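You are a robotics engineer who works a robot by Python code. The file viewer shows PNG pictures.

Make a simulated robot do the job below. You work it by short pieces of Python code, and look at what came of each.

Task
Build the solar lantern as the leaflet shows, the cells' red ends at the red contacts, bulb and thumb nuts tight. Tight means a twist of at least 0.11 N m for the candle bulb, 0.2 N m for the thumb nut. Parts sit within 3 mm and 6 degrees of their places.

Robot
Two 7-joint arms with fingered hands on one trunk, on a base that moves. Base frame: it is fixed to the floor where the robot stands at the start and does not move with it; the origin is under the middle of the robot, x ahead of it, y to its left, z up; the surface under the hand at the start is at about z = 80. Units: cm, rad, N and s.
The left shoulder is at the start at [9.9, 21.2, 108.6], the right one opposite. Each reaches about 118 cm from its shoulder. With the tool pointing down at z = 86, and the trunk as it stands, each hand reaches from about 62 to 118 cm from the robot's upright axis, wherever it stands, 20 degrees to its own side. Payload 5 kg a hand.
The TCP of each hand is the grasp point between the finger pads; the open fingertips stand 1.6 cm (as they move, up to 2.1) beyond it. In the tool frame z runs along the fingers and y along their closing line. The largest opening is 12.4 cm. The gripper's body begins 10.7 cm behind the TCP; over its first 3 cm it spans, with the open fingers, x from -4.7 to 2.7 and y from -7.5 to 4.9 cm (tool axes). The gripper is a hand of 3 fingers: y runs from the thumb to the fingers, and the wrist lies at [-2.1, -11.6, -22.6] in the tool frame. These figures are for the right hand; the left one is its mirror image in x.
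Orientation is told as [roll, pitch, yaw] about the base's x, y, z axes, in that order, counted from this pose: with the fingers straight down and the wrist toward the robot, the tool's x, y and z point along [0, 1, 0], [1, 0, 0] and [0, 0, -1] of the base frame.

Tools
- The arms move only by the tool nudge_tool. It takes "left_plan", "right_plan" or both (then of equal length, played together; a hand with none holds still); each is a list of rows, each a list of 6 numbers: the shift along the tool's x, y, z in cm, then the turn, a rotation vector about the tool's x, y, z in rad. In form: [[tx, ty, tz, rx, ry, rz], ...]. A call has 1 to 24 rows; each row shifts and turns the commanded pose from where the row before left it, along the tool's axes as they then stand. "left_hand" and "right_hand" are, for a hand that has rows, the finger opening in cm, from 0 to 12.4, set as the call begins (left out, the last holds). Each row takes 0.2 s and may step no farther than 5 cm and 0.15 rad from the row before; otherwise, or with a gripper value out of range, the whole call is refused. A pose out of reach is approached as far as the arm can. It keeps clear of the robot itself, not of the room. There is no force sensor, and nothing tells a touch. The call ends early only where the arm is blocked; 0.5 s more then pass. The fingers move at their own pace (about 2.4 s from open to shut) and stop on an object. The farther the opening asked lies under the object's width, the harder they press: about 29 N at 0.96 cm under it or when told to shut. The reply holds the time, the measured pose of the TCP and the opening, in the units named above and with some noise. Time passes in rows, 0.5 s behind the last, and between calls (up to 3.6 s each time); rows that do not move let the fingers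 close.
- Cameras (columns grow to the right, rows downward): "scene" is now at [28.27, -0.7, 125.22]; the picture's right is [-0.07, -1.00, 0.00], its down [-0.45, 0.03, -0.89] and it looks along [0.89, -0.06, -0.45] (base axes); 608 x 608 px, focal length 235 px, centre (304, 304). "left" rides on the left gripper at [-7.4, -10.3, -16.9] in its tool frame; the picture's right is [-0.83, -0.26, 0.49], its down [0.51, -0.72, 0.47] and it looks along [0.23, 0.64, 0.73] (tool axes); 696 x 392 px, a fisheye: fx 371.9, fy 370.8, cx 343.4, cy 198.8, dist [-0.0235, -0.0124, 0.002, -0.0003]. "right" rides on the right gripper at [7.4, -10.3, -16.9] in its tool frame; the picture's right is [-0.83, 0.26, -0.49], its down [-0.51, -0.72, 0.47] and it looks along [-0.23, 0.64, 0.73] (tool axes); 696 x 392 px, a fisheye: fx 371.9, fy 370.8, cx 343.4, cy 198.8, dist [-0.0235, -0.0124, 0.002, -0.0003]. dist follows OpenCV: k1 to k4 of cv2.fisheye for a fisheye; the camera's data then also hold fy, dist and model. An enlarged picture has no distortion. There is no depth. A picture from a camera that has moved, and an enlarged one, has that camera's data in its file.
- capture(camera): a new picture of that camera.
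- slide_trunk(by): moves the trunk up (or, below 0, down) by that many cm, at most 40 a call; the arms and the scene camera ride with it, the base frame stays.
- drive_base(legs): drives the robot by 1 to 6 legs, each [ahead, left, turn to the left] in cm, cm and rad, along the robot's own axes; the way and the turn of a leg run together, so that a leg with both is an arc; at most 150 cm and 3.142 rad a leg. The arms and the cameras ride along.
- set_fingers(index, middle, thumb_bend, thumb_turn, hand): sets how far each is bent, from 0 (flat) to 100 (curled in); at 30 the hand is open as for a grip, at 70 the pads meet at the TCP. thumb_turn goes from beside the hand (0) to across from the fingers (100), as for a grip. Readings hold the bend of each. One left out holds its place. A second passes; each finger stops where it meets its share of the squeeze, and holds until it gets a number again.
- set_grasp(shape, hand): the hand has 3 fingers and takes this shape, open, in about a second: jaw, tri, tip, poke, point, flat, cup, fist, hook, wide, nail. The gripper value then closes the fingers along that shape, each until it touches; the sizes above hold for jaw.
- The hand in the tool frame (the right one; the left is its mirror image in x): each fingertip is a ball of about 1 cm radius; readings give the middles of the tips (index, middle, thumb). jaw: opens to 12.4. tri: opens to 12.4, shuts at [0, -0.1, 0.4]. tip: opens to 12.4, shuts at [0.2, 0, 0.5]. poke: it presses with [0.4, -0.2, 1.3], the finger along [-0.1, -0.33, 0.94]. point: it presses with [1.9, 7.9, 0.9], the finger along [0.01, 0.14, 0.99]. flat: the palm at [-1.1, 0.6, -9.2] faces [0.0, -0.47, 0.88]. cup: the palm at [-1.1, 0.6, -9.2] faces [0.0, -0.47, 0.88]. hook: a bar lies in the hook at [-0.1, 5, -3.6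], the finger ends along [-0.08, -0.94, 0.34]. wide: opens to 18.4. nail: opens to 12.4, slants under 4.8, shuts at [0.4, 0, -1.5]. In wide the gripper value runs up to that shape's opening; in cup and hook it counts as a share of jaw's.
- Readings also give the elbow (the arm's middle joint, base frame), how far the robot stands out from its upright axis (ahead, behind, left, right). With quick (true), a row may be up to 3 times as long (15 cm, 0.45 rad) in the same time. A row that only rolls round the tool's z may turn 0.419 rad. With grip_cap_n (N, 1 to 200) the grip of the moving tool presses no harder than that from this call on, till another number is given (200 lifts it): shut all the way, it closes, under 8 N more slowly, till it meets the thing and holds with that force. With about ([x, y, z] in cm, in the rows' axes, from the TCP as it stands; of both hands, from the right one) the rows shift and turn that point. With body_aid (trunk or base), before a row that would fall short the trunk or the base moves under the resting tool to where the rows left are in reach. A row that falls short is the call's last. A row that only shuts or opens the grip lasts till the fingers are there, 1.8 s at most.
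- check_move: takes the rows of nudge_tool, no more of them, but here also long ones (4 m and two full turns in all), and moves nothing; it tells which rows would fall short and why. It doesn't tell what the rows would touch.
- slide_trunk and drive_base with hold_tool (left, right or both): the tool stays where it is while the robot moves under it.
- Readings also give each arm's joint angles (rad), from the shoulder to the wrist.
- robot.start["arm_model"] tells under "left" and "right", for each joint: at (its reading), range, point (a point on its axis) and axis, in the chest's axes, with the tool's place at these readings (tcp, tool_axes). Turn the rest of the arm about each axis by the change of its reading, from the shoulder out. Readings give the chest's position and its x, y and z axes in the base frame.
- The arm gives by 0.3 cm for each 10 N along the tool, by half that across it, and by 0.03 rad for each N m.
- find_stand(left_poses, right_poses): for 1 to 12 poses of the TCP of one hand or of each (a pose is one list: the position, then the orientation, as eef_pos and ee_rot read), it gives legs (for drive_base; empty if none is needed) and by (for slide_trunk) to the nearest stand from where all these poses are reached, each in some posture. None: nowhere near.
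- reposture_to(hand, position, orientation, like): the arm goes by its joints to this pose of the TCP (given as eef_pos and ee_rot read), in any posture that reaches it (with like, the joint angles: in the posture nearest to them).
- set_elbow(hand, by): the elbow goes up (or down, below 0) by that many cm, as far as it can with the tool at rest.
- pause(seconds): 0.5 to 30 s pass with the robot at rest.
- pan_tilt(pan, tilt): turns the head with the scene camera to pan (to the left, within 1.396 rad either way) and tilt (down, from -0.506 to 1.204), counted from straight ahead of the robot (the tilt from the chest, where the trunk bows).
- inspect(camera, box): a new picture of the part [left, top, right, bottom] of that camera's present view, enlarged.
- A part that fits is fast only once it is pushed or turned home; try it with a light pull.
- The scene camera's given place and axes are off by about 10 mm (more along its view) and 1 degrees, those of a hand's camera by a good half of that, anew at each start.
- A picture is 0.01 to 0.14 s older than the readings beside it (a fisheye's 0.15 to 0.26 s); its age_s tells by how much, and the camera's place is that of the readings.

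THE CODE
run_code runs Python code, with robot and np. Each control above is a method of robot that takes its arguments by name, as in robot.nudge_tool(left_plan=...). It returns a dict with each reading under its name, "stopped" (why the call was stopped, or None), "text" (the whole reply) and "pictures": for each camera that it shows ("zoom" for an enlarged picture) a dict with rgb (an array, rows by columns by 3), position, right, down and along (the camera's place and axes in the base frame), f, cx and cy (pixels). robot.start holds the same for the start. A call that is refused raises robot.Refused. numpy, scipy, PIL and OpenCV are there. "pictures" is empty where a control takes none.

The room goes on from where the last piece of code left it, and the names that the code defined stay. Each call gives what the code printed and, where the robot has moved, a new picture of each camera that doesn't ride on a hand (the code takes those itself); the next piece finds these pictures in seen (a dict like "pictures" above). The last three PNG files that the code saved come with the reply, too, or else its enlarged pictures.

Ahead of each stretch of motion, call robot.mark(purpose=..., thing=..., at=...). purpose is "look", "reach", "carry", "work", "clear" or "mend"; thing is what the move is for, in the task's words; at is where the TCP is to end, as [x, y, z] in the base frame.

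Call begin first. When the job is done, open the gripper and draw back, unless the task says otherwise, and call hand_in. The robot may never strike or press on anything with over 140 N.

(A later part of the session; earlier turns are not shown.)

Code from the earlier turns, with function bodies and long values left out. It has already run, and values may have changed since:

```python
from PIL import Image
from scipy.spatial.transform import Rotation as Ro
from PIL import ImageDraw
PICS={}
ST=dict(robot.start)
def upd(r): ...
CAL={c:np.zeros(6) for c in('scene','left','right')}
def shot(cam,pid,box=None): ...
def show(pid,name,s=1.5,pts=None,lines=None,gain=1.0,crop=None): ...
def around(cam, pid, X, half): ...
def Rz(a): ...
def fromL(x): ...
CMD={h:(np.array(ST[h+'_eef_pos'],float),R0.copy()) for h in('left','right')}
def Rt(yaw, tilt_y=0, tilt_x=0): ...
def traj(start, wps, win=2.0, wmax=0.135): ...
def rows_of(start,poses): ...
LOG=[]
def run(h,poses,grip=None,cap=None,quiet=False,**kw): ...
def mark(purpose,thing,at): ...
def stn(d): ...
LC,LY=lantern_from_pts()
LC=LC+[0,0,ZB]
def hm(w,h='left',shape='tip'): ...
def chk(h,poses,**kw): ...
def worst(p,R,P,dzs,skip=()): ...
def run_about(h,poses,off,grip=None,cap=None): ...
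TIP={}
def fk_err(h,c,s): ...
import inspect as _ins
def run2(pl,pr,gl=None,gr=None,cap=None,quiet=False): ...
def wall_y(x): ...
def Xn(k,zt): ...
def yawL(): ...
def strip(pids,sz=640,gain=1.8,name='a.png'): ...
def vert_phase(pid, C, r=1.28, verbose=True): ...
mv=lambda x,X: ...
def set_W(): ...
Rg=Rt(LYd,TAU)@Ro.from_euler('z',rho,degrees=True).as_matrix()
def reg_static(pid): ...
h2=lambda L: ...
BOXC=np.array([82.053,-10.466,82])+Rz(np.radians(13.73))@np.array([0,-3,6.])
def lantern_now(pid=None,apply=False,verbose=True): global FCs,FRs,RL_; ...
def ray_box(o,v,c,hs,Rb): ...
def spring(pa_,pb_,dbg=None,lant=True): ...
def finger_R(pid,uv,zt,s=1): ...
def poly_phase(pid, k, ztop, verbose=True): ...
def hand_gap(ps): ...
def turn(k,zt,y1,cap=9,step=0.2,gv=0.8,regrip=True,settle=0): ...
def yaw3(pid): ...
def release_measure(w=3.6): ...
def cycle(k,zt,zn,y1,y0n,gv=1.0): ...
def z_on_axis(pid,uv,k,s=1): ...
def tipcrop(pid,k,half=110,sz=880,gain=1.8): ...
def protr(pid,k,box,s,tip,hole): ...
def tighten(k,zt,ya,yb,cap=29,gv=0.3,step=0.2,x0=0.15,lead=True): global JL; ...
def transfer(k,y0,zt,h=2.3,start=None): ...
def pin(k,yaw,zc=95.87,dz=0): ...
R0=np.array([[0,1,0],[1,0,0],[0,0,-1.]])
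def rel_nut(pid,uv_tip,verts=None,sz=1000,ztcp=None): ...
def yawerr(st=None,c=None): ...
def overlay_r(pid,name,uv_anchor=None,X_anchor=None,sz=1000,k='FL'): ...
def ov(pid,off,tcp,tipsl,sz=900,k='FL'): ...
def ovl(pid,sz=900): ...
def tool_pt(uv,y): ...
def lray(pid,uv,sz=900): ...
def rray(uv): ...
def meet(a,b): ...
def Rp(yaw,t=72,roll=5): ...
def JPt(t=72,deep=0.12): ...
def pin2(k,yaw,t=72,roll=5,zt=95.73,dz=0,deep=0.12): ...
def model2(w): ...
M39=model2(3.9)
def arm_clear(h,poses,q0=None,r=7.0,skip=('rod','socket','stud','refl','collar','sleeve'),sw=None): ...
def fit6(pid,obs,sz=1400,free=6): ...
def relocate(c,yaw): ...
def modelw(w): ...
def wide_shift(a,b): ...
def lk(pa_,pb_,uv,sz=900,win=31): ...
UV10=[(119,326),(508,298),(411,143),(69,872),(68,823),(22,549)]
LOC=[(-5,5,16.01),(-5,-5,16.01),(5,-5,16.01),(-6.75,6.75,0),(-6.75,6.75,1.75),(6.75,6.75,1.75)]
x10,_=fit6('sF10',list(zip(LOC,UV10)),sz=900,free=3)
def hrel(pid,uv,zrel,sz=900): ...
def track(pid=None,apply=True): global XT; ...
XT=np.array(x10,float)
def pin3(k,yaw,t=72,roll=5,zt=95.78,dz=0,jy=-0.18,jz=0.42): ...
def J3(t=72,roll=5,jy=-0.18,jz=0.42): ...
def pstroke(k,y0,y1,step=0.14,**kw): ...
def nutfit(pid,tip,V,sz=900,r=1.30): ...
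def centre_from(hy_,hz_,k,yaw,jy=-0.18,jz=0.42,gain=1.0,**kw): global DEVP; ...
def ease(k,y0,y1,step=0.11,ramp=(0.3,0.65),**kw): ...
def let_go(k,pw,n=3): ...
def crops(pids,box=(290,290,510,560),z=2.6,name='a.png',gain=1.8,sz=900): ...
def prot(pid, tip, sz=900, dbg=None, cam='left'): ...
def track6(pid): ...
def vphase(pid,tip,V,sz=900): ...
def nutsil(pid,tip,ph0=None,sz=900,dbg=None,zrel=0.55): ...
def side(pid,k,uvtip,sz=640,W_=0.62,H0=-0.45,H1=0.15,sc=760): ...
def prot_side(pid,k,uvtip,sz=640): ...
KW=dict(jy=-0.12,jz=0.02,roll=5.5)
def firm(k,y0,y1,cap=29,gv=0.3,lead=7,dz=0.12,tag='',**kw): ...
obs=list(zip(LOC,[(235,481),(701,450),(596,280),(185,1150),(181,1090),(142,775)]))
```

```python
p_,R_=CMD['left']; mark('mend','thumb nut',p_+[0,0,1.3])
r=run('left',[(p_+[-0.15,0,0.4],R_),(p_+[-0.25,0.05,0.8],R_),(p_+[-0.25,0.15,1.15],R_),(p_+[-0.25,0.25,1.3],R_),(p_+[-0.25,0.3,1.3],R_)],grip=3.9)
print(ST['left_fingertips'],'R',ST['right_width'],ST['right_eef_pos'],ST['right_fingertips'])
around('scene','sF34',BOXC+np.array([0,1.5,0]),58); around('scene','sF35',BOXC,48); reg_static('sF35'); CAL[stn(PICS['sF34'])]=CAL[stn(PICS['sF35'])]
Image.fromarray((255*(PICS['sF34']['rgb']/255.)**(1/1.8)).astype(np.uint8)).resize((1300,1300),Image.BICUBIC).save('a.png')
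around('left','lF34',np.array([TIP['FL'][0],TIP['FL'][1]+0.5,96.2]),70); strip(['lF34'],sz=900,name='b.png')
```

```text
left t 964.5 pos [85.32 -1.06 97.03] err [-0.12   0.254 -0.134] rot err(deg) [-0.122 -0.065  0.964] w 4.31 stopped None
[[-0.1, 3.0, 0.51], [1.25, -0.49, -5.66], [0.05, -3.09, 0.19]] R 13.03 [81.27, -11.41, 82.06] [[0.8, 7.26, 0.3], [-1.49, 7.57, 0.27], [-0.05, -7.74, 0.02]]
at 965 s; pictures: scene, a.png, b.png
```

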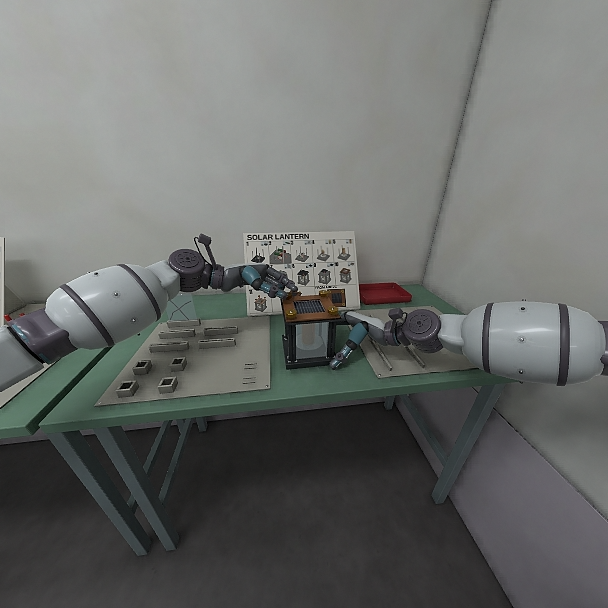

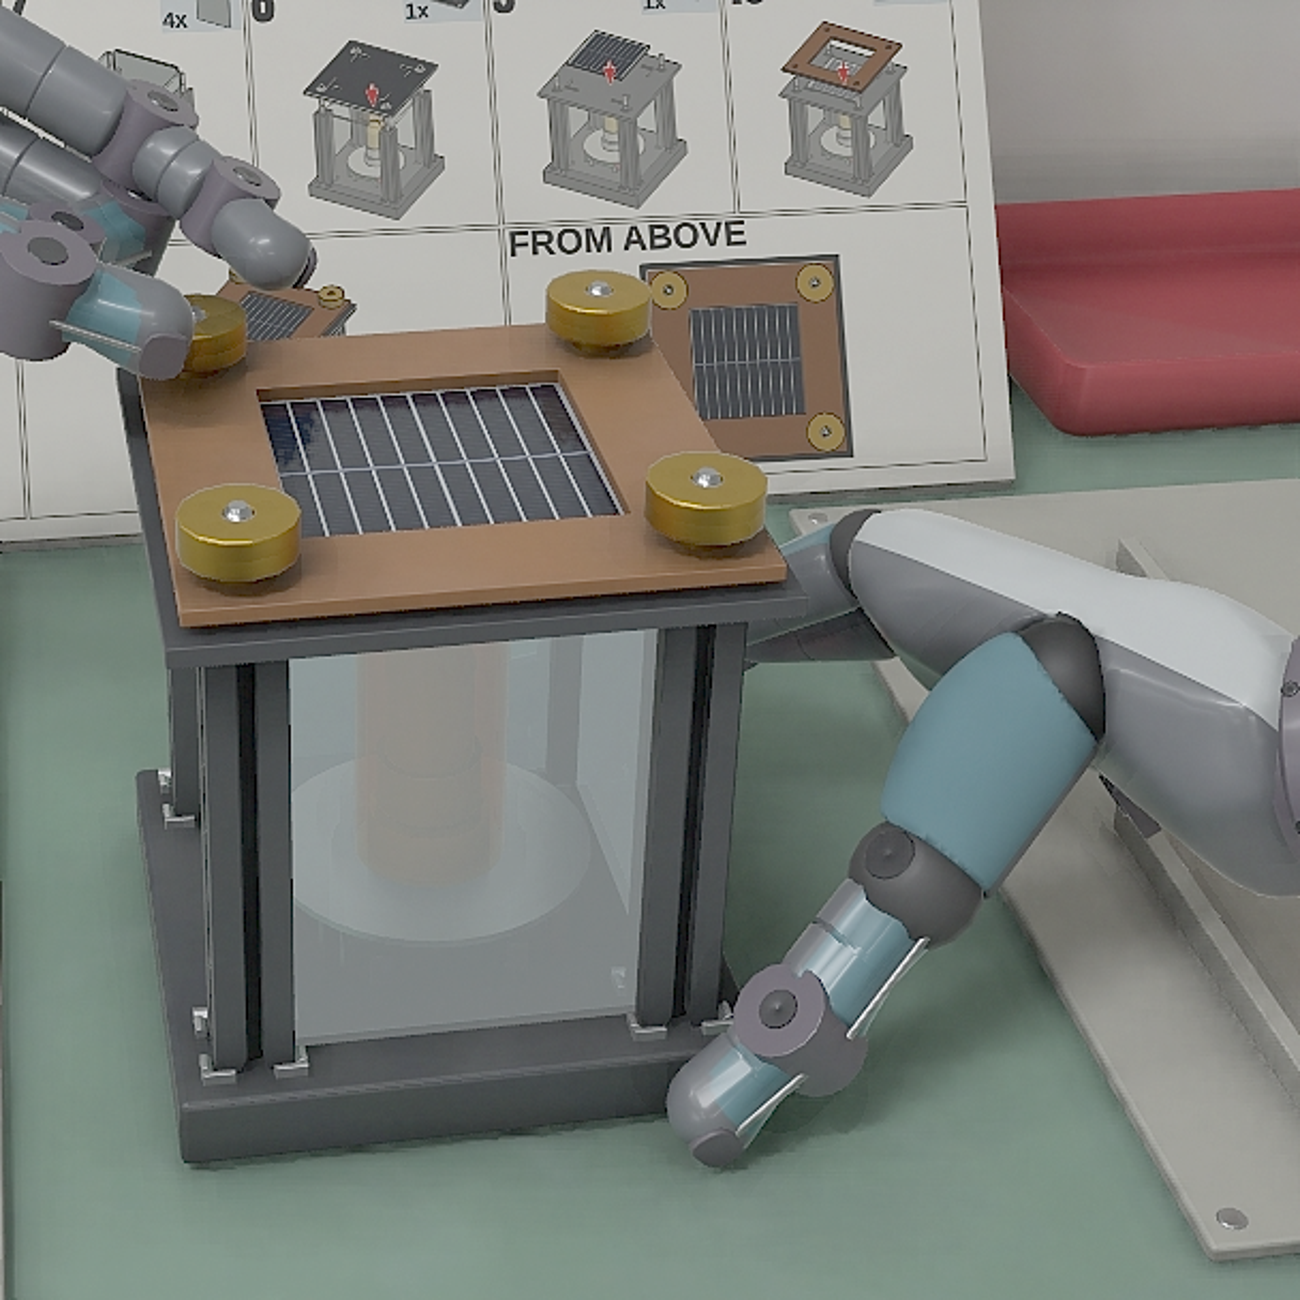

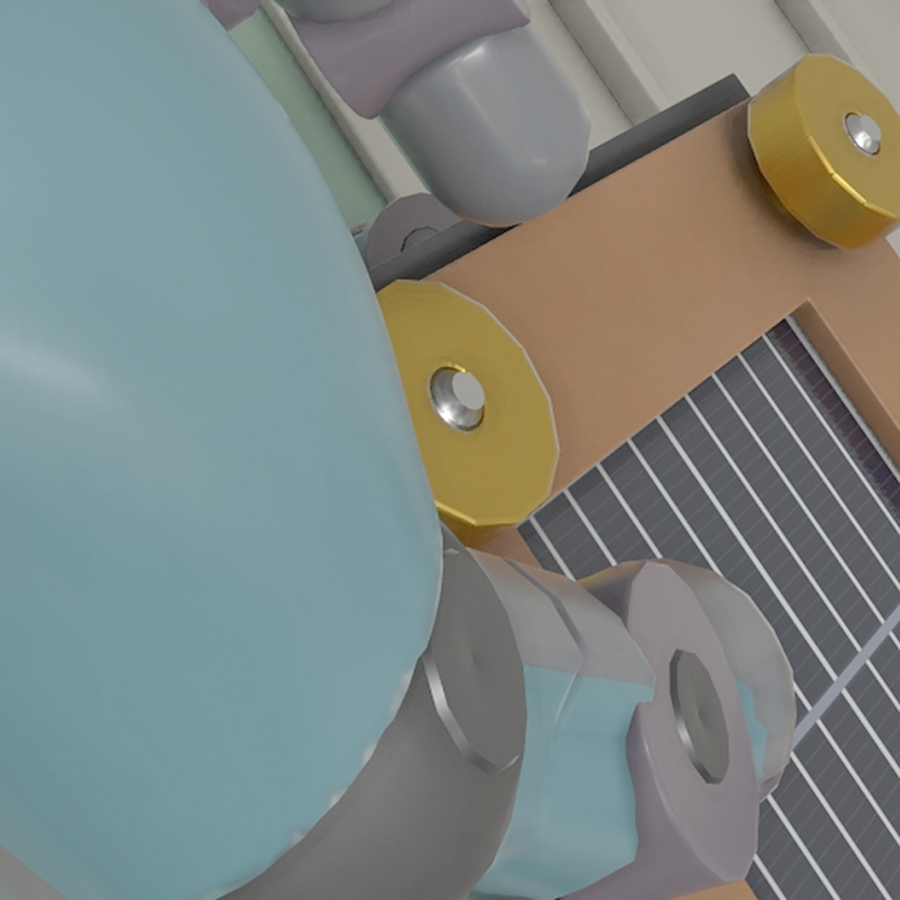

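```python
obs=list(zip(LOC,[(238,505),(707,473),(599,283),(185,1162),(181,1104),(137,771)]))
print(fit6('sF34',obs,sz=1300)); x,_=fit6('sF34',obs,sz=1300,free=3); XT=np.array(x,float); track('sF35'); print(XT,LC,np.degrees(LY))
print(vphase('lF34',(468,389),[(398,280),(441,284),(487,308),(524,349),(550,399),(559,452),(549,497),(519,523),(477,526)]),prot('lF34',(468,389)))
print(vphase('lF31',(447,404),[(401,294),(446,313),(487,351),(520,400),(536,457),(531,508),(507,539),(470,545),(420,527),(372,483),(340,427)]))
Rn=Ro.from_euler('xyz',ST['right_ee_rot']).as_matrix()@R0
for n,t in zip('imt',ST['right_fingertips']): print(n,(Rz(LY).T@(np.array(ST['right_eef_pos'])+Rn@np.array(t)-LC)).round(2))
around('right','rF34',np.array([*TIP['FL'][:2],95.9]),30); strip(['rF34'],sz=640)
crops(['lF31','lF34'],box=(320,260,600,560),z=2.8,name='b.png')
```

```text
(array([81.43, -6.41,  5.25, -0.24,  0.02, -0.02]), array([ 0.5, -0.4, -0.8, -1.3, -0.2,  1.8, -0.8,  1.9,  0.9,  0.2,  0.4, -2.4]))
  lantern moved [-0.01 -0.01 -0.08] n 9 med 0.19
[81.072 -6.413  5.086] [80.928 -6.334 82.   ] 5.34818550604997
(array([-5.7, -6. , -7. , -6.1, -5.3, -5.2, -5. , -4.5, -3.4]), array([1.16, 1.15, 1.18, 1.18, 1.19, 1.19, 1.2 , 1.19, 1.19])) [ 0.155 -0.001  0.184  0.302  0.147]
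(array([ 3.4,  2.4,  2.3,  2.5,  1.1, -1. , -0.6,  2. ,  1.6,  1.4,  2.7]), array([1.23, 1.24, 1.24, 1.28, 1.27, 1.28, 1.29, 1.29, 1.31, 1.31, 1.29]))
i [ 7.02 -4.11  1.22]
m [ 7.55 -5.43 -0.61]
t [-7.83 -5.39 -0.71]
at 965 s; pictures: a.png, b.png
```

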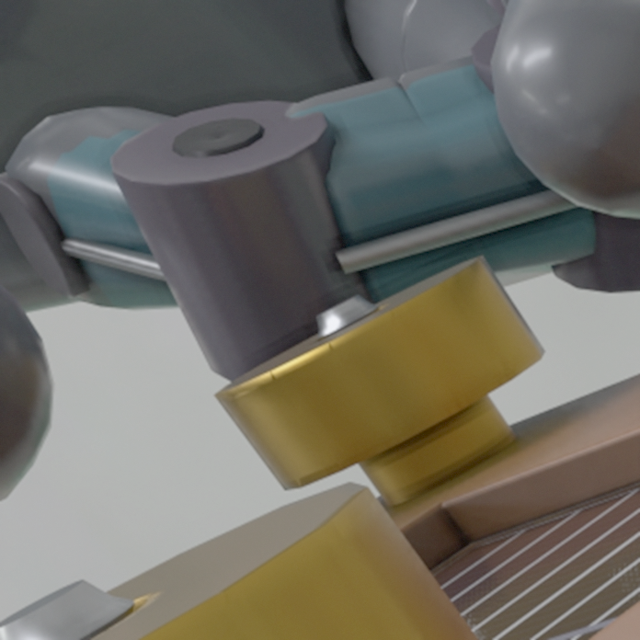

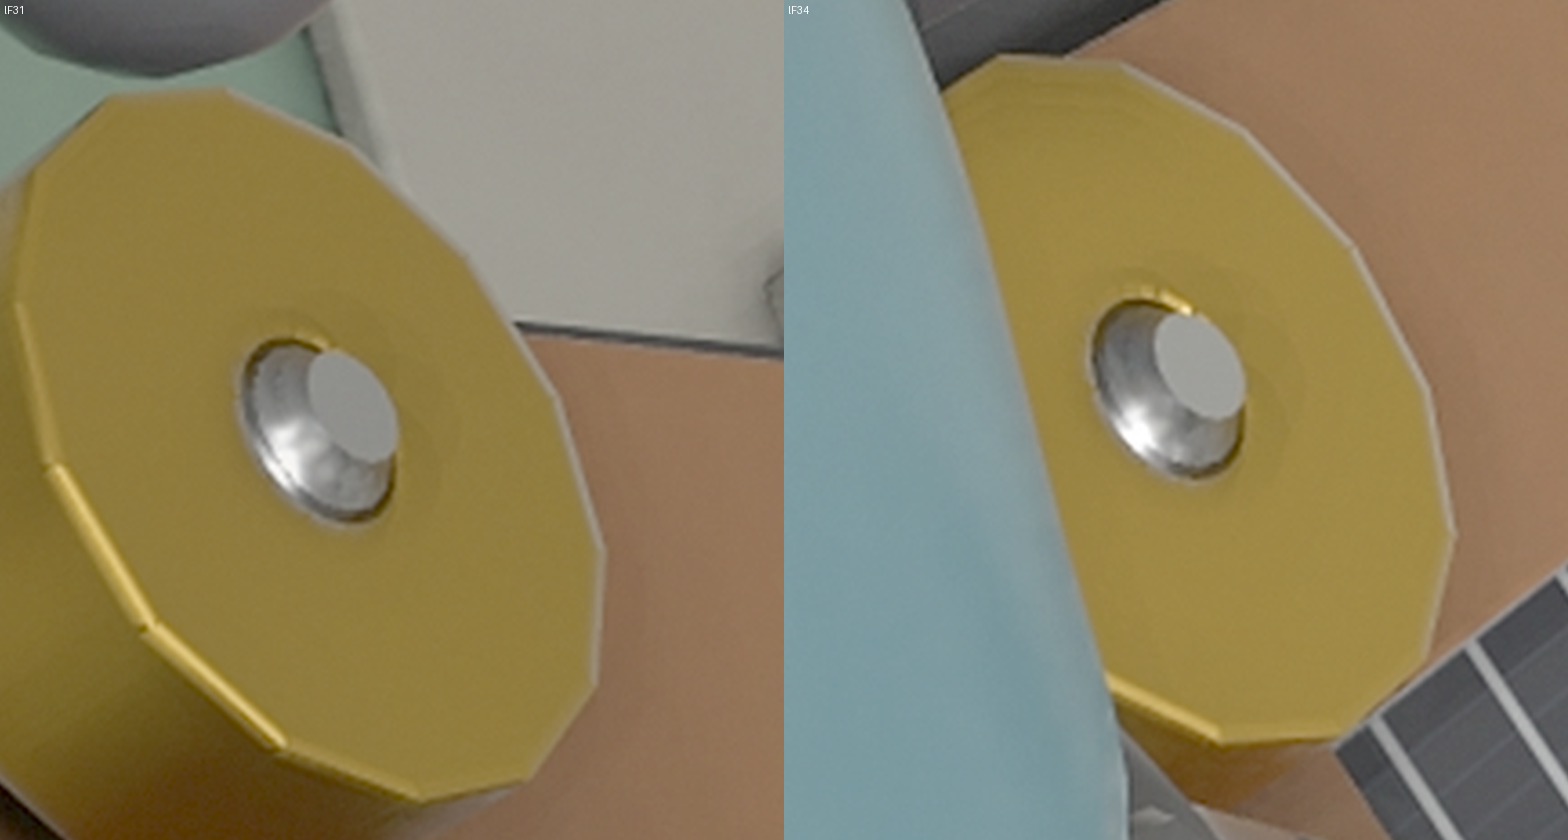

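```python
print(prot_side('rF34','FL',(340,305)))
for h in ('left','right'):
    D=[(s['time_s'],s.get(h+'_shape'),s[h+'_fingertips'][2][0],s[h+'_bend'][3],s[h+'_fingertips'][0][0],s[h+'_fingertips'][1][0],s[h+'_width']) for _,c,s in LOG if h+'_fingertips' in s and h+'_bend' in s]
    D=sorted(set(D)); X=np.array([d[2] for d in D]); o=np.argsort(X)
    print(h,len(D),'thumb x pct',np.percentile(X,[0,1,5,50,95,99,100]).round(2))
    print('  low',[D[i] for i in o[:6]]); print('  high',[D[i] for i in o[-6:]])
    J=[d for d in D if d[1] in('jaw',None)]; print('  jaw index x',np.percentile([d[4] for d in J],[0,2,50,98,100]).round(2),'middle x',np.percentile([d[5] for d in J],[0,2,50,98,100]).round(2))
print(robot.start['arm_model']['right']['range'], ST['right_joint angles'], ST['right_elbow'], wall_y(38), wall_y(80))
print([ (s['time_s'],np.round(c[0],1).tolist(),round(float(np.degrees(np.arctan2(c[1][1,1],c[1][0,1])))),round(c[1][2,2],2),s['right_joint angles'],s['right_elbow']) for h,c,s in LOG if h=='right' and c[1][2,2]<-0.97 and c[0][2]>88 and -20<c[0][1]<3][-14:])
```

```text
(np.float64(0.1625), np.float64(1.0))
left 331 thumb x pct [-0.91 -0.53 -0.22  0.01  0.08  0.12  0.16]
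  low [(744.1, 'jaw', -0.91, 99.0, -0.95, 1.57, 0.89), (657.3, 'jaw', -0.83, 99.0, -0.93, 1.56, 1.1), (652.0, 'jaw', -0.68, 100.0, -0.81, 1.59, 1.27), (647.0, 'jaw', -0.55, 100.0, -0.83, 1.55, 1.33), (185.5, 'jaw', -0.49, 100.0, -0.9, 1.61, 1.18), (175.9, 'jaw', -0.43, 100.0, -0.84, 1.56, 1.3)]
  high [(124.1, 'jaw', 0.1, 100.0, -0.94, 1.55, 0.95), (963.0, 'tip', 0.11, 100.0, -0.62, 1.35, 0.66), (97.8, 'tip', 0.12, 100.0, -0.19, 1.23, 1.69), (903.9, 'tip', 0.15, 100.0, -0.96, 1.31, 1.11), (727.4, 'jaw', 0.16, 100.0, -0.86, 1.47, 3.69), (741.8, 'jaw', 0.16, 100.0, -0.84, 1.58, 3.25)]
  jaw index x [-0.98 -0.96 -0.92 -0.73 -0.7 ] middle x [1.42 1.43 1.6  1.65 1.73]
right 331 thumb x pct [-0.93 -0.13 -0.08 -0.05  0.17  0.22  0.49]
  low [(387.7, 'fingers', -0.93, 100.0, 1.41, -1.64, 18.99), (469.9, 'jaw', -0.19, 100.0, 0.85, -1.64, 1.83), (479.5, 'jaw', -0.17, 100.0, 0.79, -1.6, 1.7), (463.1, 'jaw', -0.14, 100.0, 0.92, -1.6, 3.64), (456.8, 'jaw', -0.1, 100.0, 0.71, -1.51, 1.76), (470.9, 'jaw', -0.1, 100.0, 0.85, -1.55, 1.77)]
  high [(654.8, 'wide', 0.22, 97.0, 0.9, -1.48, 13.04), (658.9, 'wide', 0.22, 97.0, 0.9, -1.48, 13.04), (652.0, 'wide', 0.22, 97.0, 0.9, -1.48, 13.04), (931.1, 'wide', 0.34, 96.0, 0.62, -1.58, 12.53), (907.7, 'wide', 0.38, 96.0, 0.8, -1.53, 12.5), (928.4, 'wide', 0.49, 95.0, 0.57, -1.58, 12.54)]
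  jaw index x [0.71 0.75 0.94 0.94 0.97] middle x [-1.7  -1.67 -1.63 -1.5  -1.43]
[[-1.15192, 2.96706], [-0.40143, 2.56563], [-2.56563, 2.56563], [0.03491, 2.51327], [-2.86234, 2.86234], [-2.00713, 2.00713], [-3.00197, 3.00197]] [-0.899, 2.138, 1.25, 1.78, 2.384, -0.173, 0.18] [38.99, -59.89, 105.63] -72.544 -69.688
[(456.8, [85.9, -4.7, 98.3], 75, np.float64(-1.0), [-0.73, 2.557, 1.494, 1.358, 2.086, -1.094, -0.611], [51.05, -44.62, 116.94]), (458.1, [86.0, -4.6, 97.5], 75, np.float64(-1.0), [-0.737, 2.557, 1.491, 1.358, 2.084, -1.087, -0.614], [50.86, -44.82, 116.73]), (459.3, [86.0, -4.6, 96.7], 75, np.float64(-1.0), [-0.745, 2.555, 1.485, 1.361, 2.08, -1.075, -0.618], [51.26, -44.48, 116.39]), (461.6, [85.5, -4.8, 96.7], 6, np.float64(-1.0), [-0.559, 2.559, 1.279, 1.691, 1.3, -1.11, 1.112], [49.21, -44.72, 122.94]), (463.1, [85.5, -4.8, 96.7], 6, np.float64(-1.0), [-0.557, 2.562, 1.278, 1.688, 1.304, -1.115, 1.105], [49.35, -44.63, 122.84]), (474.5, [88.3, -14.4, 98.3], 85, np.float64(-1.0), [-0.806, 2.52, 1.604, 1.173, 2.145, -1.325, -0.953], [50.47, -45.93, 114.14]), (475.6, [88.4, -14.3, 97.5], 85, np.float64(-1.0), [-0.815, 2.522, 1.599, 1.171, 2.143, -1.316, -0.958], [50.42, -45.98, 113.88]), (476.5, [88.4, -14.3, 96.6], 85, np.float64(-1.0), [-0.826, 2.519, 1.618, 1.178, 2.129, -1.316, -0.953], [50.5, -46.29, 112.88]), (479.5, [87.8, -14.3, 96.6], -26, np.float64(-1.0), [-0.51, 2.552, 1.182, 1.641, 1.26, -1.347, 1.541], [48.59, -45.07, 124.43]), (480.9, [87.8, -14.3, 96.6], -26, np.float64(-1.0), [-0.51, 2.553, 1.182, 1.639, 1.262, -1.349, 1.536], [47.98, -44.95, 124.65]), (492.0, [75.9, -6.4, 98.3], -15, np.float64(-1.0), [-0.419, 2.543, 1.21, 1.943, 1.295, -1.374, 1.628], [46.31, -45.46, 128.18]), (493.2, [75.9, -6.2, 97.5], -15, np.float64(-1.0), [-0.426, 2.546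, 1.201, 1.946, 1.285, -1.367, 1.641], [46.81, -45.4, 127.63]), (494.1, [75.9, -6.2, 96.7], -15, np.float64(-1.0), [-0.433, 2.546, 1.194, 1.951, 1.272, -1.36, 1.649], [46.81, -45.25, 127.58]), (496.7, [75.9, -6.5, 99.7], -15, np.float64(-1.0), [-0.403, 2.539, 1.218, 1.936, 1.314, -1.381, 1.611], [46.25, -45.44, 128.37])]
at 965 s; pictures: none, as the robot has not moved
```

```python
def side_sheet(items,name='a.png'):
    out=[]
    for pid,k,uv,sz in items:
        im,xs,zs,el,D,T=side(pid,k,uv,sz); a=Image.fromarray((255*(im.clip(0,255)/255)**(1/1.8)).astype(np.uint8)); dr=ImageDraw.Draw(a)
        dr.text((400,4),pid+' %.4f %.2f el %.3f'%(*prot_side(pid,k,uv,sz),el),fill=(255,0,0)); out.append(np.array(a))
    if len(out)%2: out.append(out[-1]*0)
    Image.fromarray(np.vstack([np.hstack(out[i:i+2]) for i in range(0,len(out),2)])).save(name)
side_sheet([('rqFL','FL',(353,285),640),('rF34','FL',(340,305),640),('rF22','FL',(484,365),900),('rF14','FL',(437,405),900)])
src=_ins.getsource(prot).replace("def prot(pid,tip,sz=900,dbg=None,cam='left'):","def prot(pid,tip,sz=900,dbg=None,zrel=0.55):").replace("np.array([0,0,0.55])","np.array([0,0,zrel])"); exec(src)
dbg=[]
for pid,tp,z in [('lF22',(451,388),0.5),('lF30',(452,425),0.55),('lF31',(447,404),0.5),('lF34',(468,389),-0.75)]: print(pid,prot(pid,tp,zrel=z,dbg=dbg))
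Image.fromarray(np.hstack(dbg[1:])).save('b.png')
```

```text
lF22 [ 0.166 -0.001  0.203  0.334  0.178]
lF30 [ 0.17  -0.     0.202  0.333  0.181]
lF31 [ 0.168 -0.     0.201  0.332  0.178]
lF34 [ 0.171 -0.001  0.204  0.334  0.184]
at 965 s; pictures: a.png, b.png
```

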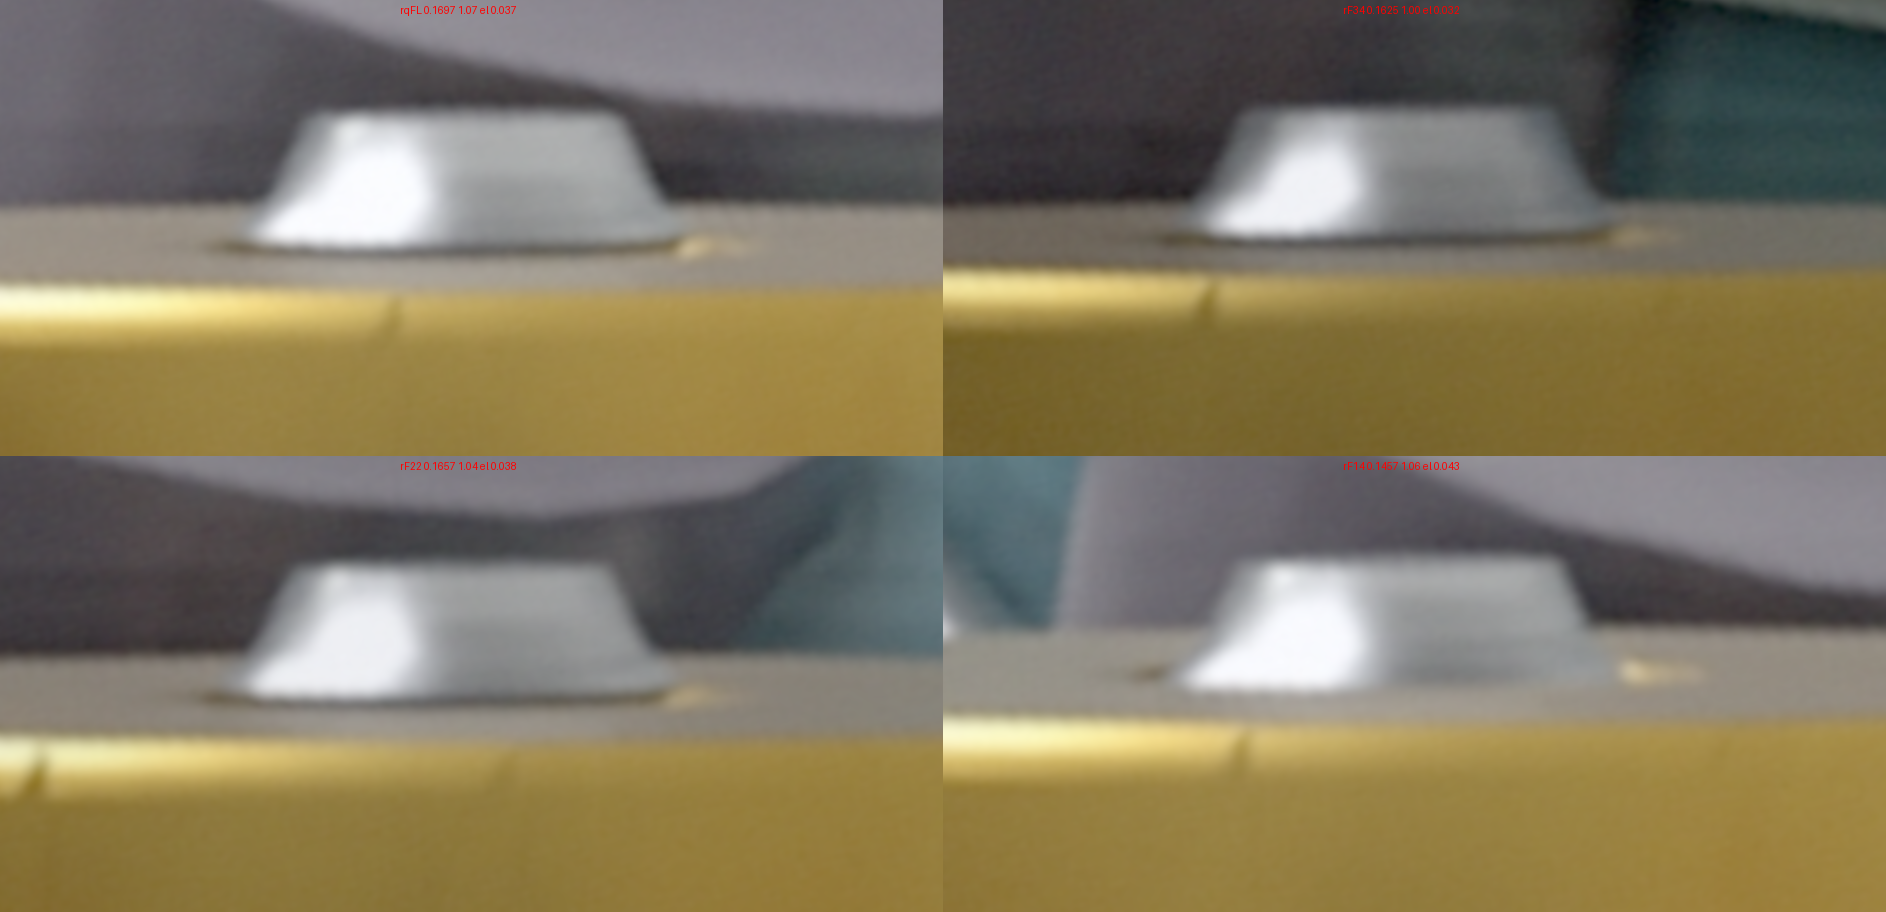

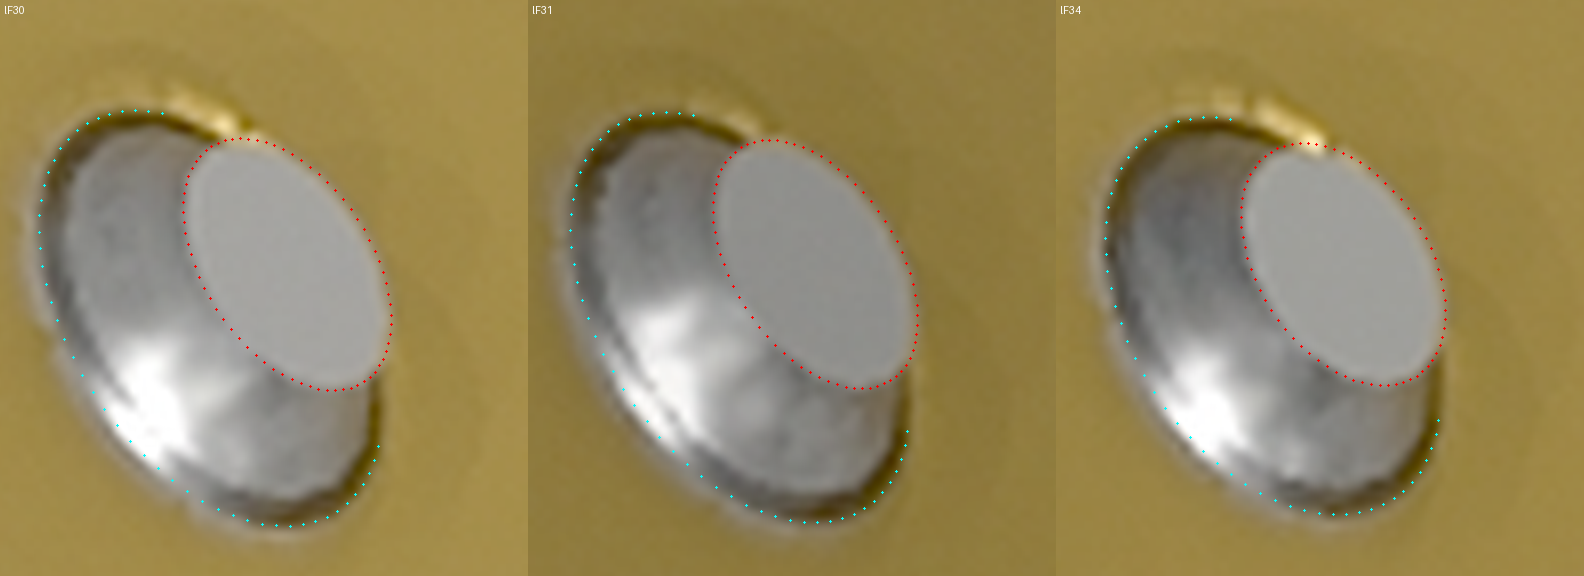

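```python
Mw=np.diag([1,-1,1.]); Mt=np.diag([-1,1,1.])
Rg0=Rz(-np.arctan2(Rg[1,1],Rg[0,1]))@Rg; RLh=Rz(LY-np.radians(2.0))@Mw@Rg0@Mt
DL=np.array([-0.15,0.25,-0.15]); pLh=np.r_[fromL([0.1,4.35,0])[:2],82.15]-DL
MWL={k:v*[-1,1,1] for k,v in modelw(14.8).items()}; MWR=modelw(15.2)
zL=RLh[:,2]; hzL=np.r_[zL[:2]/np.linalg.norm(zL[:2]),0]
pl,Rl=CMD['left']; pr,Rr=CMD['right']
LA=(np.r_[(pLh-hzL*8.5)[:2]+[1.0,0],95.5],Rz(np.radians(-4))@RLh)
psL1=traj(CMD['left'],[(pl+[0.3,4.0,0.6],Rl,1.2),(LA[0],LA[1],1.8)],wmax=0.09)
psL2=traj(LA,[(pLh-hzL*4.5+[0,0,2.2],RLh,1.8),(pLh-hzL*1.2+[0,0,0.2],RLh,1.0),(pLh,RLh,0.6)])
zR=Rr[:,2]; hzR=np.r_[zR[:2]/np.linalg.norm(zR[:2]),0]
RA=(np.r_[(pr-hzR*5.5)[:2],87.0],Rr); RB=(np.r_[(pr-hzR*5.8)[:2]+[1.5,0],99.5],Rt(20,22))
psR1=[CMD['right']]*3+traj(CMD['right'],[(pr-hzR*2.5+[0,0,1.2],Rr,1.0),(RA[0],RA[1],1.8),(RB[0],RB[1],2.2)],wmax=0.11)
print(len(psL1),len(psL2),len(psR1))
print('L1',min((worst(p+DL,R,M39,[0])[0] for p,R in psL1),key=lambda x:x[1][0]))
print('LA wide open',worst(LA[0]+DL,LA[1],{k:v*[-1,1,1] for k,v in modelw(18.4).items()},[0]))
for p,R in psL2[::2]+[psL2[-1]]: print(' L2',p.round(1),worst(p+DL,R,MWL,[0]))
for p,R in psR1[3::2]+[psR1[-1]]: print(' R1',p.round(1),worst(p,R,MWR,[0]))
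c=robot.check_move(left_plan=rows_of(CMD['left'],(psL1+psL2)[1::2]+[psL2[-1]]))['text']; print(c)
c=chk('right',psR1)
for o in arm_clear('right',psR1[::3]+[psR1[-1]]): print(o[1],o[2],o[3],'wall',round(o[3][1]-wall_y(o[3][0]),1))
for o in arm_clear('left',(psL1+psL2)[::4]+[psL2[-1]]): print(o[1:])
```

```text
12 15 17
L1 ('itip', (0.24, 'nutOnFL'))
LA wide open [('itip', (5.64, 'roof')), ('idist', (5.79, 'roof')), ('mtip', (6.33, 'roof'))]
 L2 [80.7  6.  95.1] [('itip', (4.38, 'roof')), ('idist', (4.46, 'roof')), ('mtip', (5.28, 'roof'))]
 L2 [80.6  5.  92.3] [('itip', (3.05, 'roof')), ('idist', (3.13, 'roof')), ('iprox', (4.44, 'roof'))]
 L2 [80.4  3.9 89.1] [('itip', (3.29, 'pFL')), ('idist', (3.38, 'pFL')), ('iprox', (3.92, 'roof'))]
 L2 [80.3  2.7 85.8] [('itip', (2.4, 'pFL')), ('idist', (2.51, 'pFL')), ('ttip', (3.39, 'base'))]
 L2 [80.3  1.3 83.9] [('ttip', (1.4, 'base')), ('tdist', (1.42, 'base')), ('itip', (1.56, 'pFL'))]
 L2 [80.5 -0.3 82.9] [('ttip', (0.62, 'base')), ('tdist', (0.71, 'base')), ('mtip', (0.87, 'base'))]
 L2 [80.7 -1.7 82.4] [('ttip', (0.58, 'base')), ('tdist', (0.61, 'base')), ('iprox', (0.73, 'pFL'))]
 L2 [80.8 -2.2 82.3] [('iprox', (0.31, 'pFL')), ('tdist', (0.46, 'base')), ('ttip', (0.56, 'base'))]
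 L2 [80.8 -2.2 82.3] [('iprox', (0.31, 'pFL')), ('tdist', (0.46, 'base')), ('ttip', (0.56, 'base'))]
 R1 [ 81.3 -11.4  82.2] [('iprox', (0.76, 'pFR')), ('mtip', (0.87, 'base')), ('tdist', (1.0, 'base'))]
 R1 [ 81.4 -12.9  82.9] [('mtip', (0.9, 'base')), ('mdist', (1.02, 'base')), ('ttip', (1.05, 'base'))]
 R1 [ 81.5 -14.8  84.6] [('itip', (1.75, 'pFR')), ('idist', (1.91, 'pFR')), ('mtip', (2.42, 'base'))]
 R1 [ 81.7 -16.5  87.5] [('itip', (2.94, 'pFR')), ('idist', (3.03, 'pFR')), ('iprox', (4.15, 'pFR'))]
 R1 [ 82.2 -16.8  91.4] [('itip', (1.92, 'roof')), ('idist', (2.11, 'roof')), ('iprox', (2.72, 'roof'))]
 R1 [ 82.7 -16.9  95.4] [('itip', (2.36, 'roof')), ('idist', (2.51, 'roof')), ('mtip', (3.45, 'roof'))]
 R1 [ 83.1 -17.   99. ] [('itip', (3.86, 'nutOnFR')), ('idist', (4.01, 'nutOnFR')), ('mtip', (5.04, 'nutOnFR'))]
 R1 [ 83.2 -17.   99.5] [('itip', (4.15, 'nutOnFR')), ('idist', (4.29, 'nutOnFR')), ('mtip', (5.24, 'nutOnFR'))]
every row is in reach
left fingertips at the last pose, as now bent (base frame): [[83.7, -2.3, 82.2], [79.6, 3.2, 84.3], [77.6, -2.6, 81.6]]
every row is in reach
right fingertips at the last pose, as now bent (base frame): [[89.8, -13.7, 99.5], [90.8, -15.6, 98.7], [76.0, -19.7, 99.5]]
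[-0.9, 2.14, 1.25, 1.78, 2.38, -0.18, 0.17] [71.5, -32.5, 92.2] [39.2, -59.7, 105.4] wall 12.8
[-0.9, 2.14, 1.26, 1.78, 2.38, -0.19, 0.17] [71.6, -32.7, 92.3] [39.1, -59.8, 105.3] wall 12.7
[-0.91, 2.1, 1.29, 1.77, 2.4, -0.24, 0.15] [71.7, -35.1, 93.7] [37.7, -60.8, 105.3] wall 11.8
[-0.82, 2.07, 1.27, 1.76, 2.38, -0.33, 0.19] [72.2, -37.6, 98.2] [36.3, -61.7, 107.6] wall 11.0
[-0.53, 2.15, 1.12, 1.73, 2.14, -0.53, 0.39] [74.2, -35.1, 109.2] [37.8, -59.6, 115.3] wall 13.0
[-0.37, 2.26, 1.08, 1.67, 2.04, -0.74, 0.41] [75.7, -31.2, 118.8] [39.4, -56.4, 121.4] wall 16.0
[-0.36, 2.27, 1.07, 1.66, 2.03, -0.76, 0.41] [75.8, -30.8, 119.7] [39.5, -56.0, 122.0] wall 16.4
([1.96, 0.66, -1.2, 1.38, 2.33, -0.88, 0.39], [86.1, 23.7, 103.3], [49.4, 47.7, 97.0], [('paneL3', np.float64(9.4)), ('pholdNL', np.float64(10.6))])
([1.97, 0.74, -1.2, 1.42, 2.32, -0.86, 0.4], [84.6, 27.6, 104.2], [47.3, 50.6, 97.7], [('paneL3', np.float64(10.3)), ('pholdNL', np.float64(11.9))])
([2.05, 0.93, -1.34, 1.78, 1.78, -0.53, 0.89], [73.6, 27.2, 105.6], [41.5, 57.3, 101.3], [('pholdNL', np.float64(15.3)), ('pholdNR', np.float64(16.0))])
([1.99, 0.98, -1.29, 1.94, 1.25, -0.55, 1.34], [68.2, 25.8, 105.3], [39.3, 58.9, 100.1], [('pholdNL', np.float64(15.5)), ('pholdNR', np.float64(15.7))])
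([1.85, 0.94, -1.26, 1.96, 0.99, -0.54, 1.51], [67.2, 23.2, 99.2], [39.7, 57.7, 95.9], [('pholdNR', np.float64(9.9)), ('pholdNL', np.float64(10.5))])
([1.74, 0.88, -1.22, 1.96, 0.78, -0.56, 1.63], [66.6, 20.2, 94.1], [40.3, 55.7, 91.6], [('pholdNR', np.float64(5.2)), ('pholdNL', np.float64(7.0))])
([1.71, 0.81, -1.21, 1.93, 0.71, -0.59, 1.67], [67.0, 17.2, 92.5], [41.8, 53.5, 89.6], [('pholdNR', np.float64(4.1)), ('pholdNL', np.float64(6.3))])
([1.7, 0.8, -1.21, 1.93, 0.7, -0.59, 1.67], [67.0, 16.7, 92.5], [42.1, 53.1, 89.4], [('pholdNR', np.float64(4.0)), ('pholdNL', np.float64(6.3))])
at 965 s; pictures: scene
```

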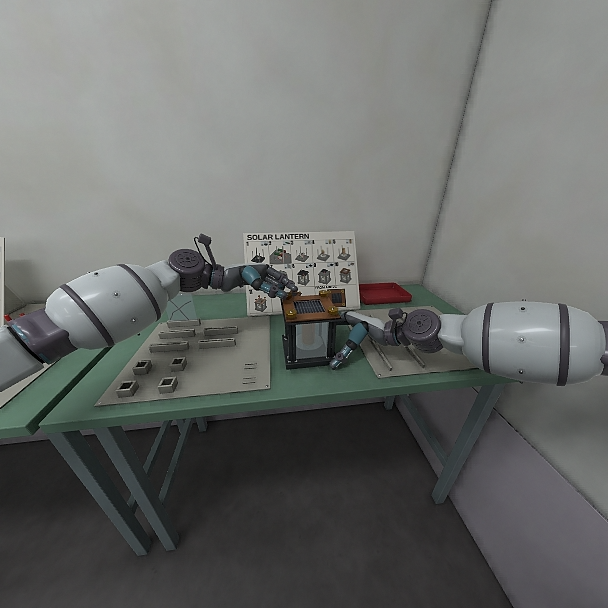

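```python
psL1=traj(CMD['left'],[(pl+[0.6,1.2,0.9],Rl,0.8),(pl+[0.8,4.2,1.0],Rl,1.3),(LA[0],LA[1],1.6)],wmax=0.08)
print(len(psL1),min((worst(p+DL,R,M39,[0])[0] for p,R in psL1),key=lambda x:x[1][0]))
mark('clear','base',RB[0]); r=run2(psL1,psR1,gr=15.2)
print(ST['left_elbow'],ST['right_elbow'],ST['left_joint angles'],ST['right_joint angles'],ST['chest position'])
mark('reach','base',pLh); r=upd(robot.set_grasp(shape='wide',hand='left'))
mark('reach','thumb nut',[*TIP['FR'][:2],96.3]); r=upd(robot.set_grasp(shape='jaw',hand='right'))
print(ST['left_fingertips'],ST['right_fingertips'],ST['left_width'],ST['right_width'])
track()
for o in arm_clear('left',psL2[::3]+[psL2[-1]]): print(o[1:])
```

```text
14 ('itip', (0.65, 'nutOnFL'))
left t 968.4 pos [80.42  6.39 95.21] err [-0.291  0.2   -0.29 ] rot err(deg) [-0.242 -0.176  1.087] w 4.21 stopped None
right t 968.4 pos [ 83.13 -17.    99.6 ] err [-0.048  0.002  0.1  ] rot err(deg) [ 0.187 -0.176 -0.118] w 15.17 stopped None
[39.03, 59.89, 106.85] [39.19, -55.76, 122.53] [2.255, 1.009, -1.621, 1.957, 1.196, -0.407, 1.508] [-0.342, 2.269, 1.045, 1.662, 2.053, -0.747, 0.398] [8.9, -0.13, 107.19]
[[-0.81, 10.08, -1.94], [1.47, 10.12, -1.81], [-0.03, -10.25, -1.93]] [[0.83, 7.21, 0.46], [-1.46, 7.23, 0.54], [0.11, -7.19, 0.22]] 18.41 11.88
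  lantern moved [-0.01  0.    0.03] n 8 med 0.13
([2.26, 1.0, -1.63, 1.94, 1.25, -0.4, 1.46], [68.2, 25.8, 105.3], [39.4, 59.4, 106.8], [('pholdNR', np.float64(16.1)), ('pholdNL', np.float64(16.6))])
([2.13, 0.97, -1.56, 1.96, 1.0, -0.42, 1.64], [67.5, 23.9, 100.8], [40.2, 58.6, 103.1], [('pholdNR', np.float64(11.6)), ('pholdNL', np.float64(12.8))])
([1.98, 0.94, -1.48, 1.96, 0.78, -0.46, 1.78], [66.7, 21.7, 96.0], [40.8, 57.5, 98.7], [('pholdNR', np.float64(7.1)), ('pholdNL', np.float64(9.0))])
([1.91, 0.89, -1.45, 1.95, 0.67, -0.48, 1.83], [66.7, 19.4, 93.6], [41.9, 56.0, 96.2], [('pholdNR', np.float64(5.2)), ('pholdNL', np.float64(7.5))])
([1.88, 0.84, -1.43, 1.93, 0.62, -0.51, 1.86], [67.0, 17.2, 92.5], [43.1, 54.4, 94.8], [('pholdNR', np.float64(4.6)), ('pholdNL', np.float64(7.1))])
([1.88, 0.83, -1.43, 1.93, 0.62, -0.51, 1.87], [67.0, 16.7, 92.5], [43.4, 54.0, 94.5], [('pholdNR', np.float64(4.6)), ('pholdNL', np.float64(7.1))])
at 970 s; pictures: scene, 2798_zoom.png
```

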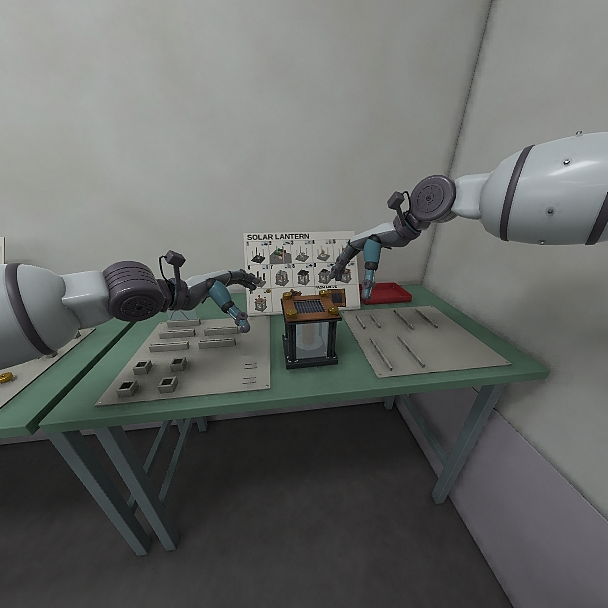

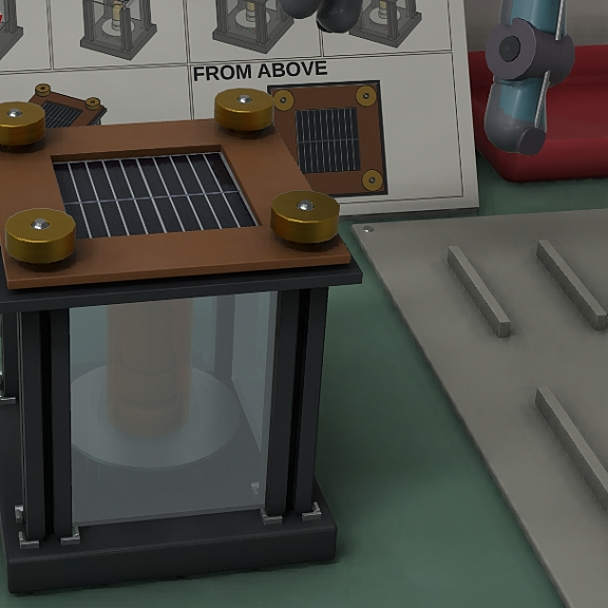

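```python
def Rj(yaw,al=2.5):
    R=Rt(yaw,0,al); return R if R[2,1]>=0 else Rt(yaw,0,-al)
JR=np.array([-0.3,0.12,0.45]); DEVR=np.array([-0.05,0.0,0.05])
def jaw(k,yaw,z,al=2.5):
    R=Rj(yaw,al); return (np.r_[(TIP[k]-R@JR)[:2],z]-DEVR,R)
DL=np.array([-0.22,0.22,-0.22]); RLh=Rz(LY-np.radians(2.0+1.0))@Mw@Rg0@Mt; pLh=np.r_[fromL([0.1,4.45,0])[:2],82.17]-DL
psL2=traj(CMD['left'],[(pLh-hzL*4.5+[0,0,2.4],RLh,1.8),(pLh-hzL*1.2+[0,0,0.2],RLh,1.0),(pLh,RLh,0.6)])
hv=jaw('FR',80,98.0)
psR2=traj(CMD['right'],[(hv[0]+[0,0,1.8],Rj(70),1.0),(hv[0],hv[1],0.6)],wmax=0.09); print(len(psL2),len(psR2))
MJ=lambda w:hm(w,'right','jaw')
print([worst(p,R,MJ(max(3.8,12.4-i*1.0)),[0])[0] for i,(p,R) in enumerate(psR2)][::2])
c=robot.check_move(right_plan=rows_of(CMD['right'],psR2[1::2]+[hv]+[jaw('FR',y,96.3) for y in (80,55,30,5,-25)]))['text']; print(c)
mark('reach','thumb nut',hv[0]); r=run2(psL2,psR2,gl=14.8,gr=3.8)
print(ST['left_elbow'],ST['right_elbow'],ST['right_joint angles'],ST['right_fingertips'])
track()
Rn=Ro.from_euler('xyz',ST['left_ee_rot']).as_matrix()@R0
for n,t in zip('imt',ST['left_fingertips']): print(n,(Rz(LY).T@(np.array(ST['left_eef_pos'])+Rn@np.array(t)-LC)).round(2))
around('scene','sG1',BOXC+np.array([0,5,0]),60); around('right','rG1',np.array([*TIP['FR'][:2],96.2]),70); strip(['sG1','rG1'],sz=900)
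shot('left','lG1'); show('lG1','b.png',s=2,gain=1.8)
```

```text
15 16
[('itip', (3.24, 'nutOnFR')), ('itip', (2.57, 'nutOnFR')), ('itip', (2.4, 'nutOnFR')), ('mid', (2.15, 'nutOnFR')), ('mid', (2.1, 'nutOnFR')), ('mid', (2.36, 'nutOnFR')), ('ttip', (1.8, 'nutOnFR')), ('ttip', (1.09, 'nutOnFR'))]
every row is in reach
right fingertips at the last pose, as now bent (base frame): [[93.4, -12.9, 96.2], [92.4, -15.0, 96.1], [80.0, -7.4, 95.7]]
left t 973.7 pos [80.69 -1.88 82.15] err [-0.135  0.233 -0.24 ] rot err(deg) [-0.057 -0.294  0.656] w 14.76 stopped None
right t 973.7 pos [ 86.17 -10.87  97.97] err [0.071 0.057 0.02 ] rot err(deg) [ 0.293 -0.11  -0.247] w 3.89 stopped None
[43.84, 54.39, 95.27] [48.83, -47.93, 117.0] [-0.618, 2.48, 1.379, 1.332, 2.295, -1.119, -0.843] [[0.83, 2.77, 0.46], [-1.49, 2.91, 0.49], [-0.1, -2.97, 0.32]]
  lantern moved [ 0.02 -0.    0.05] n 4 med 0.17
i [8.3  3.85 1.9 ]
m [ 8.69  5.1  -0.1 ]
t [-8.25  5.25 -0.44]
at 974 s; pictures: scene, a.png, b.png
```

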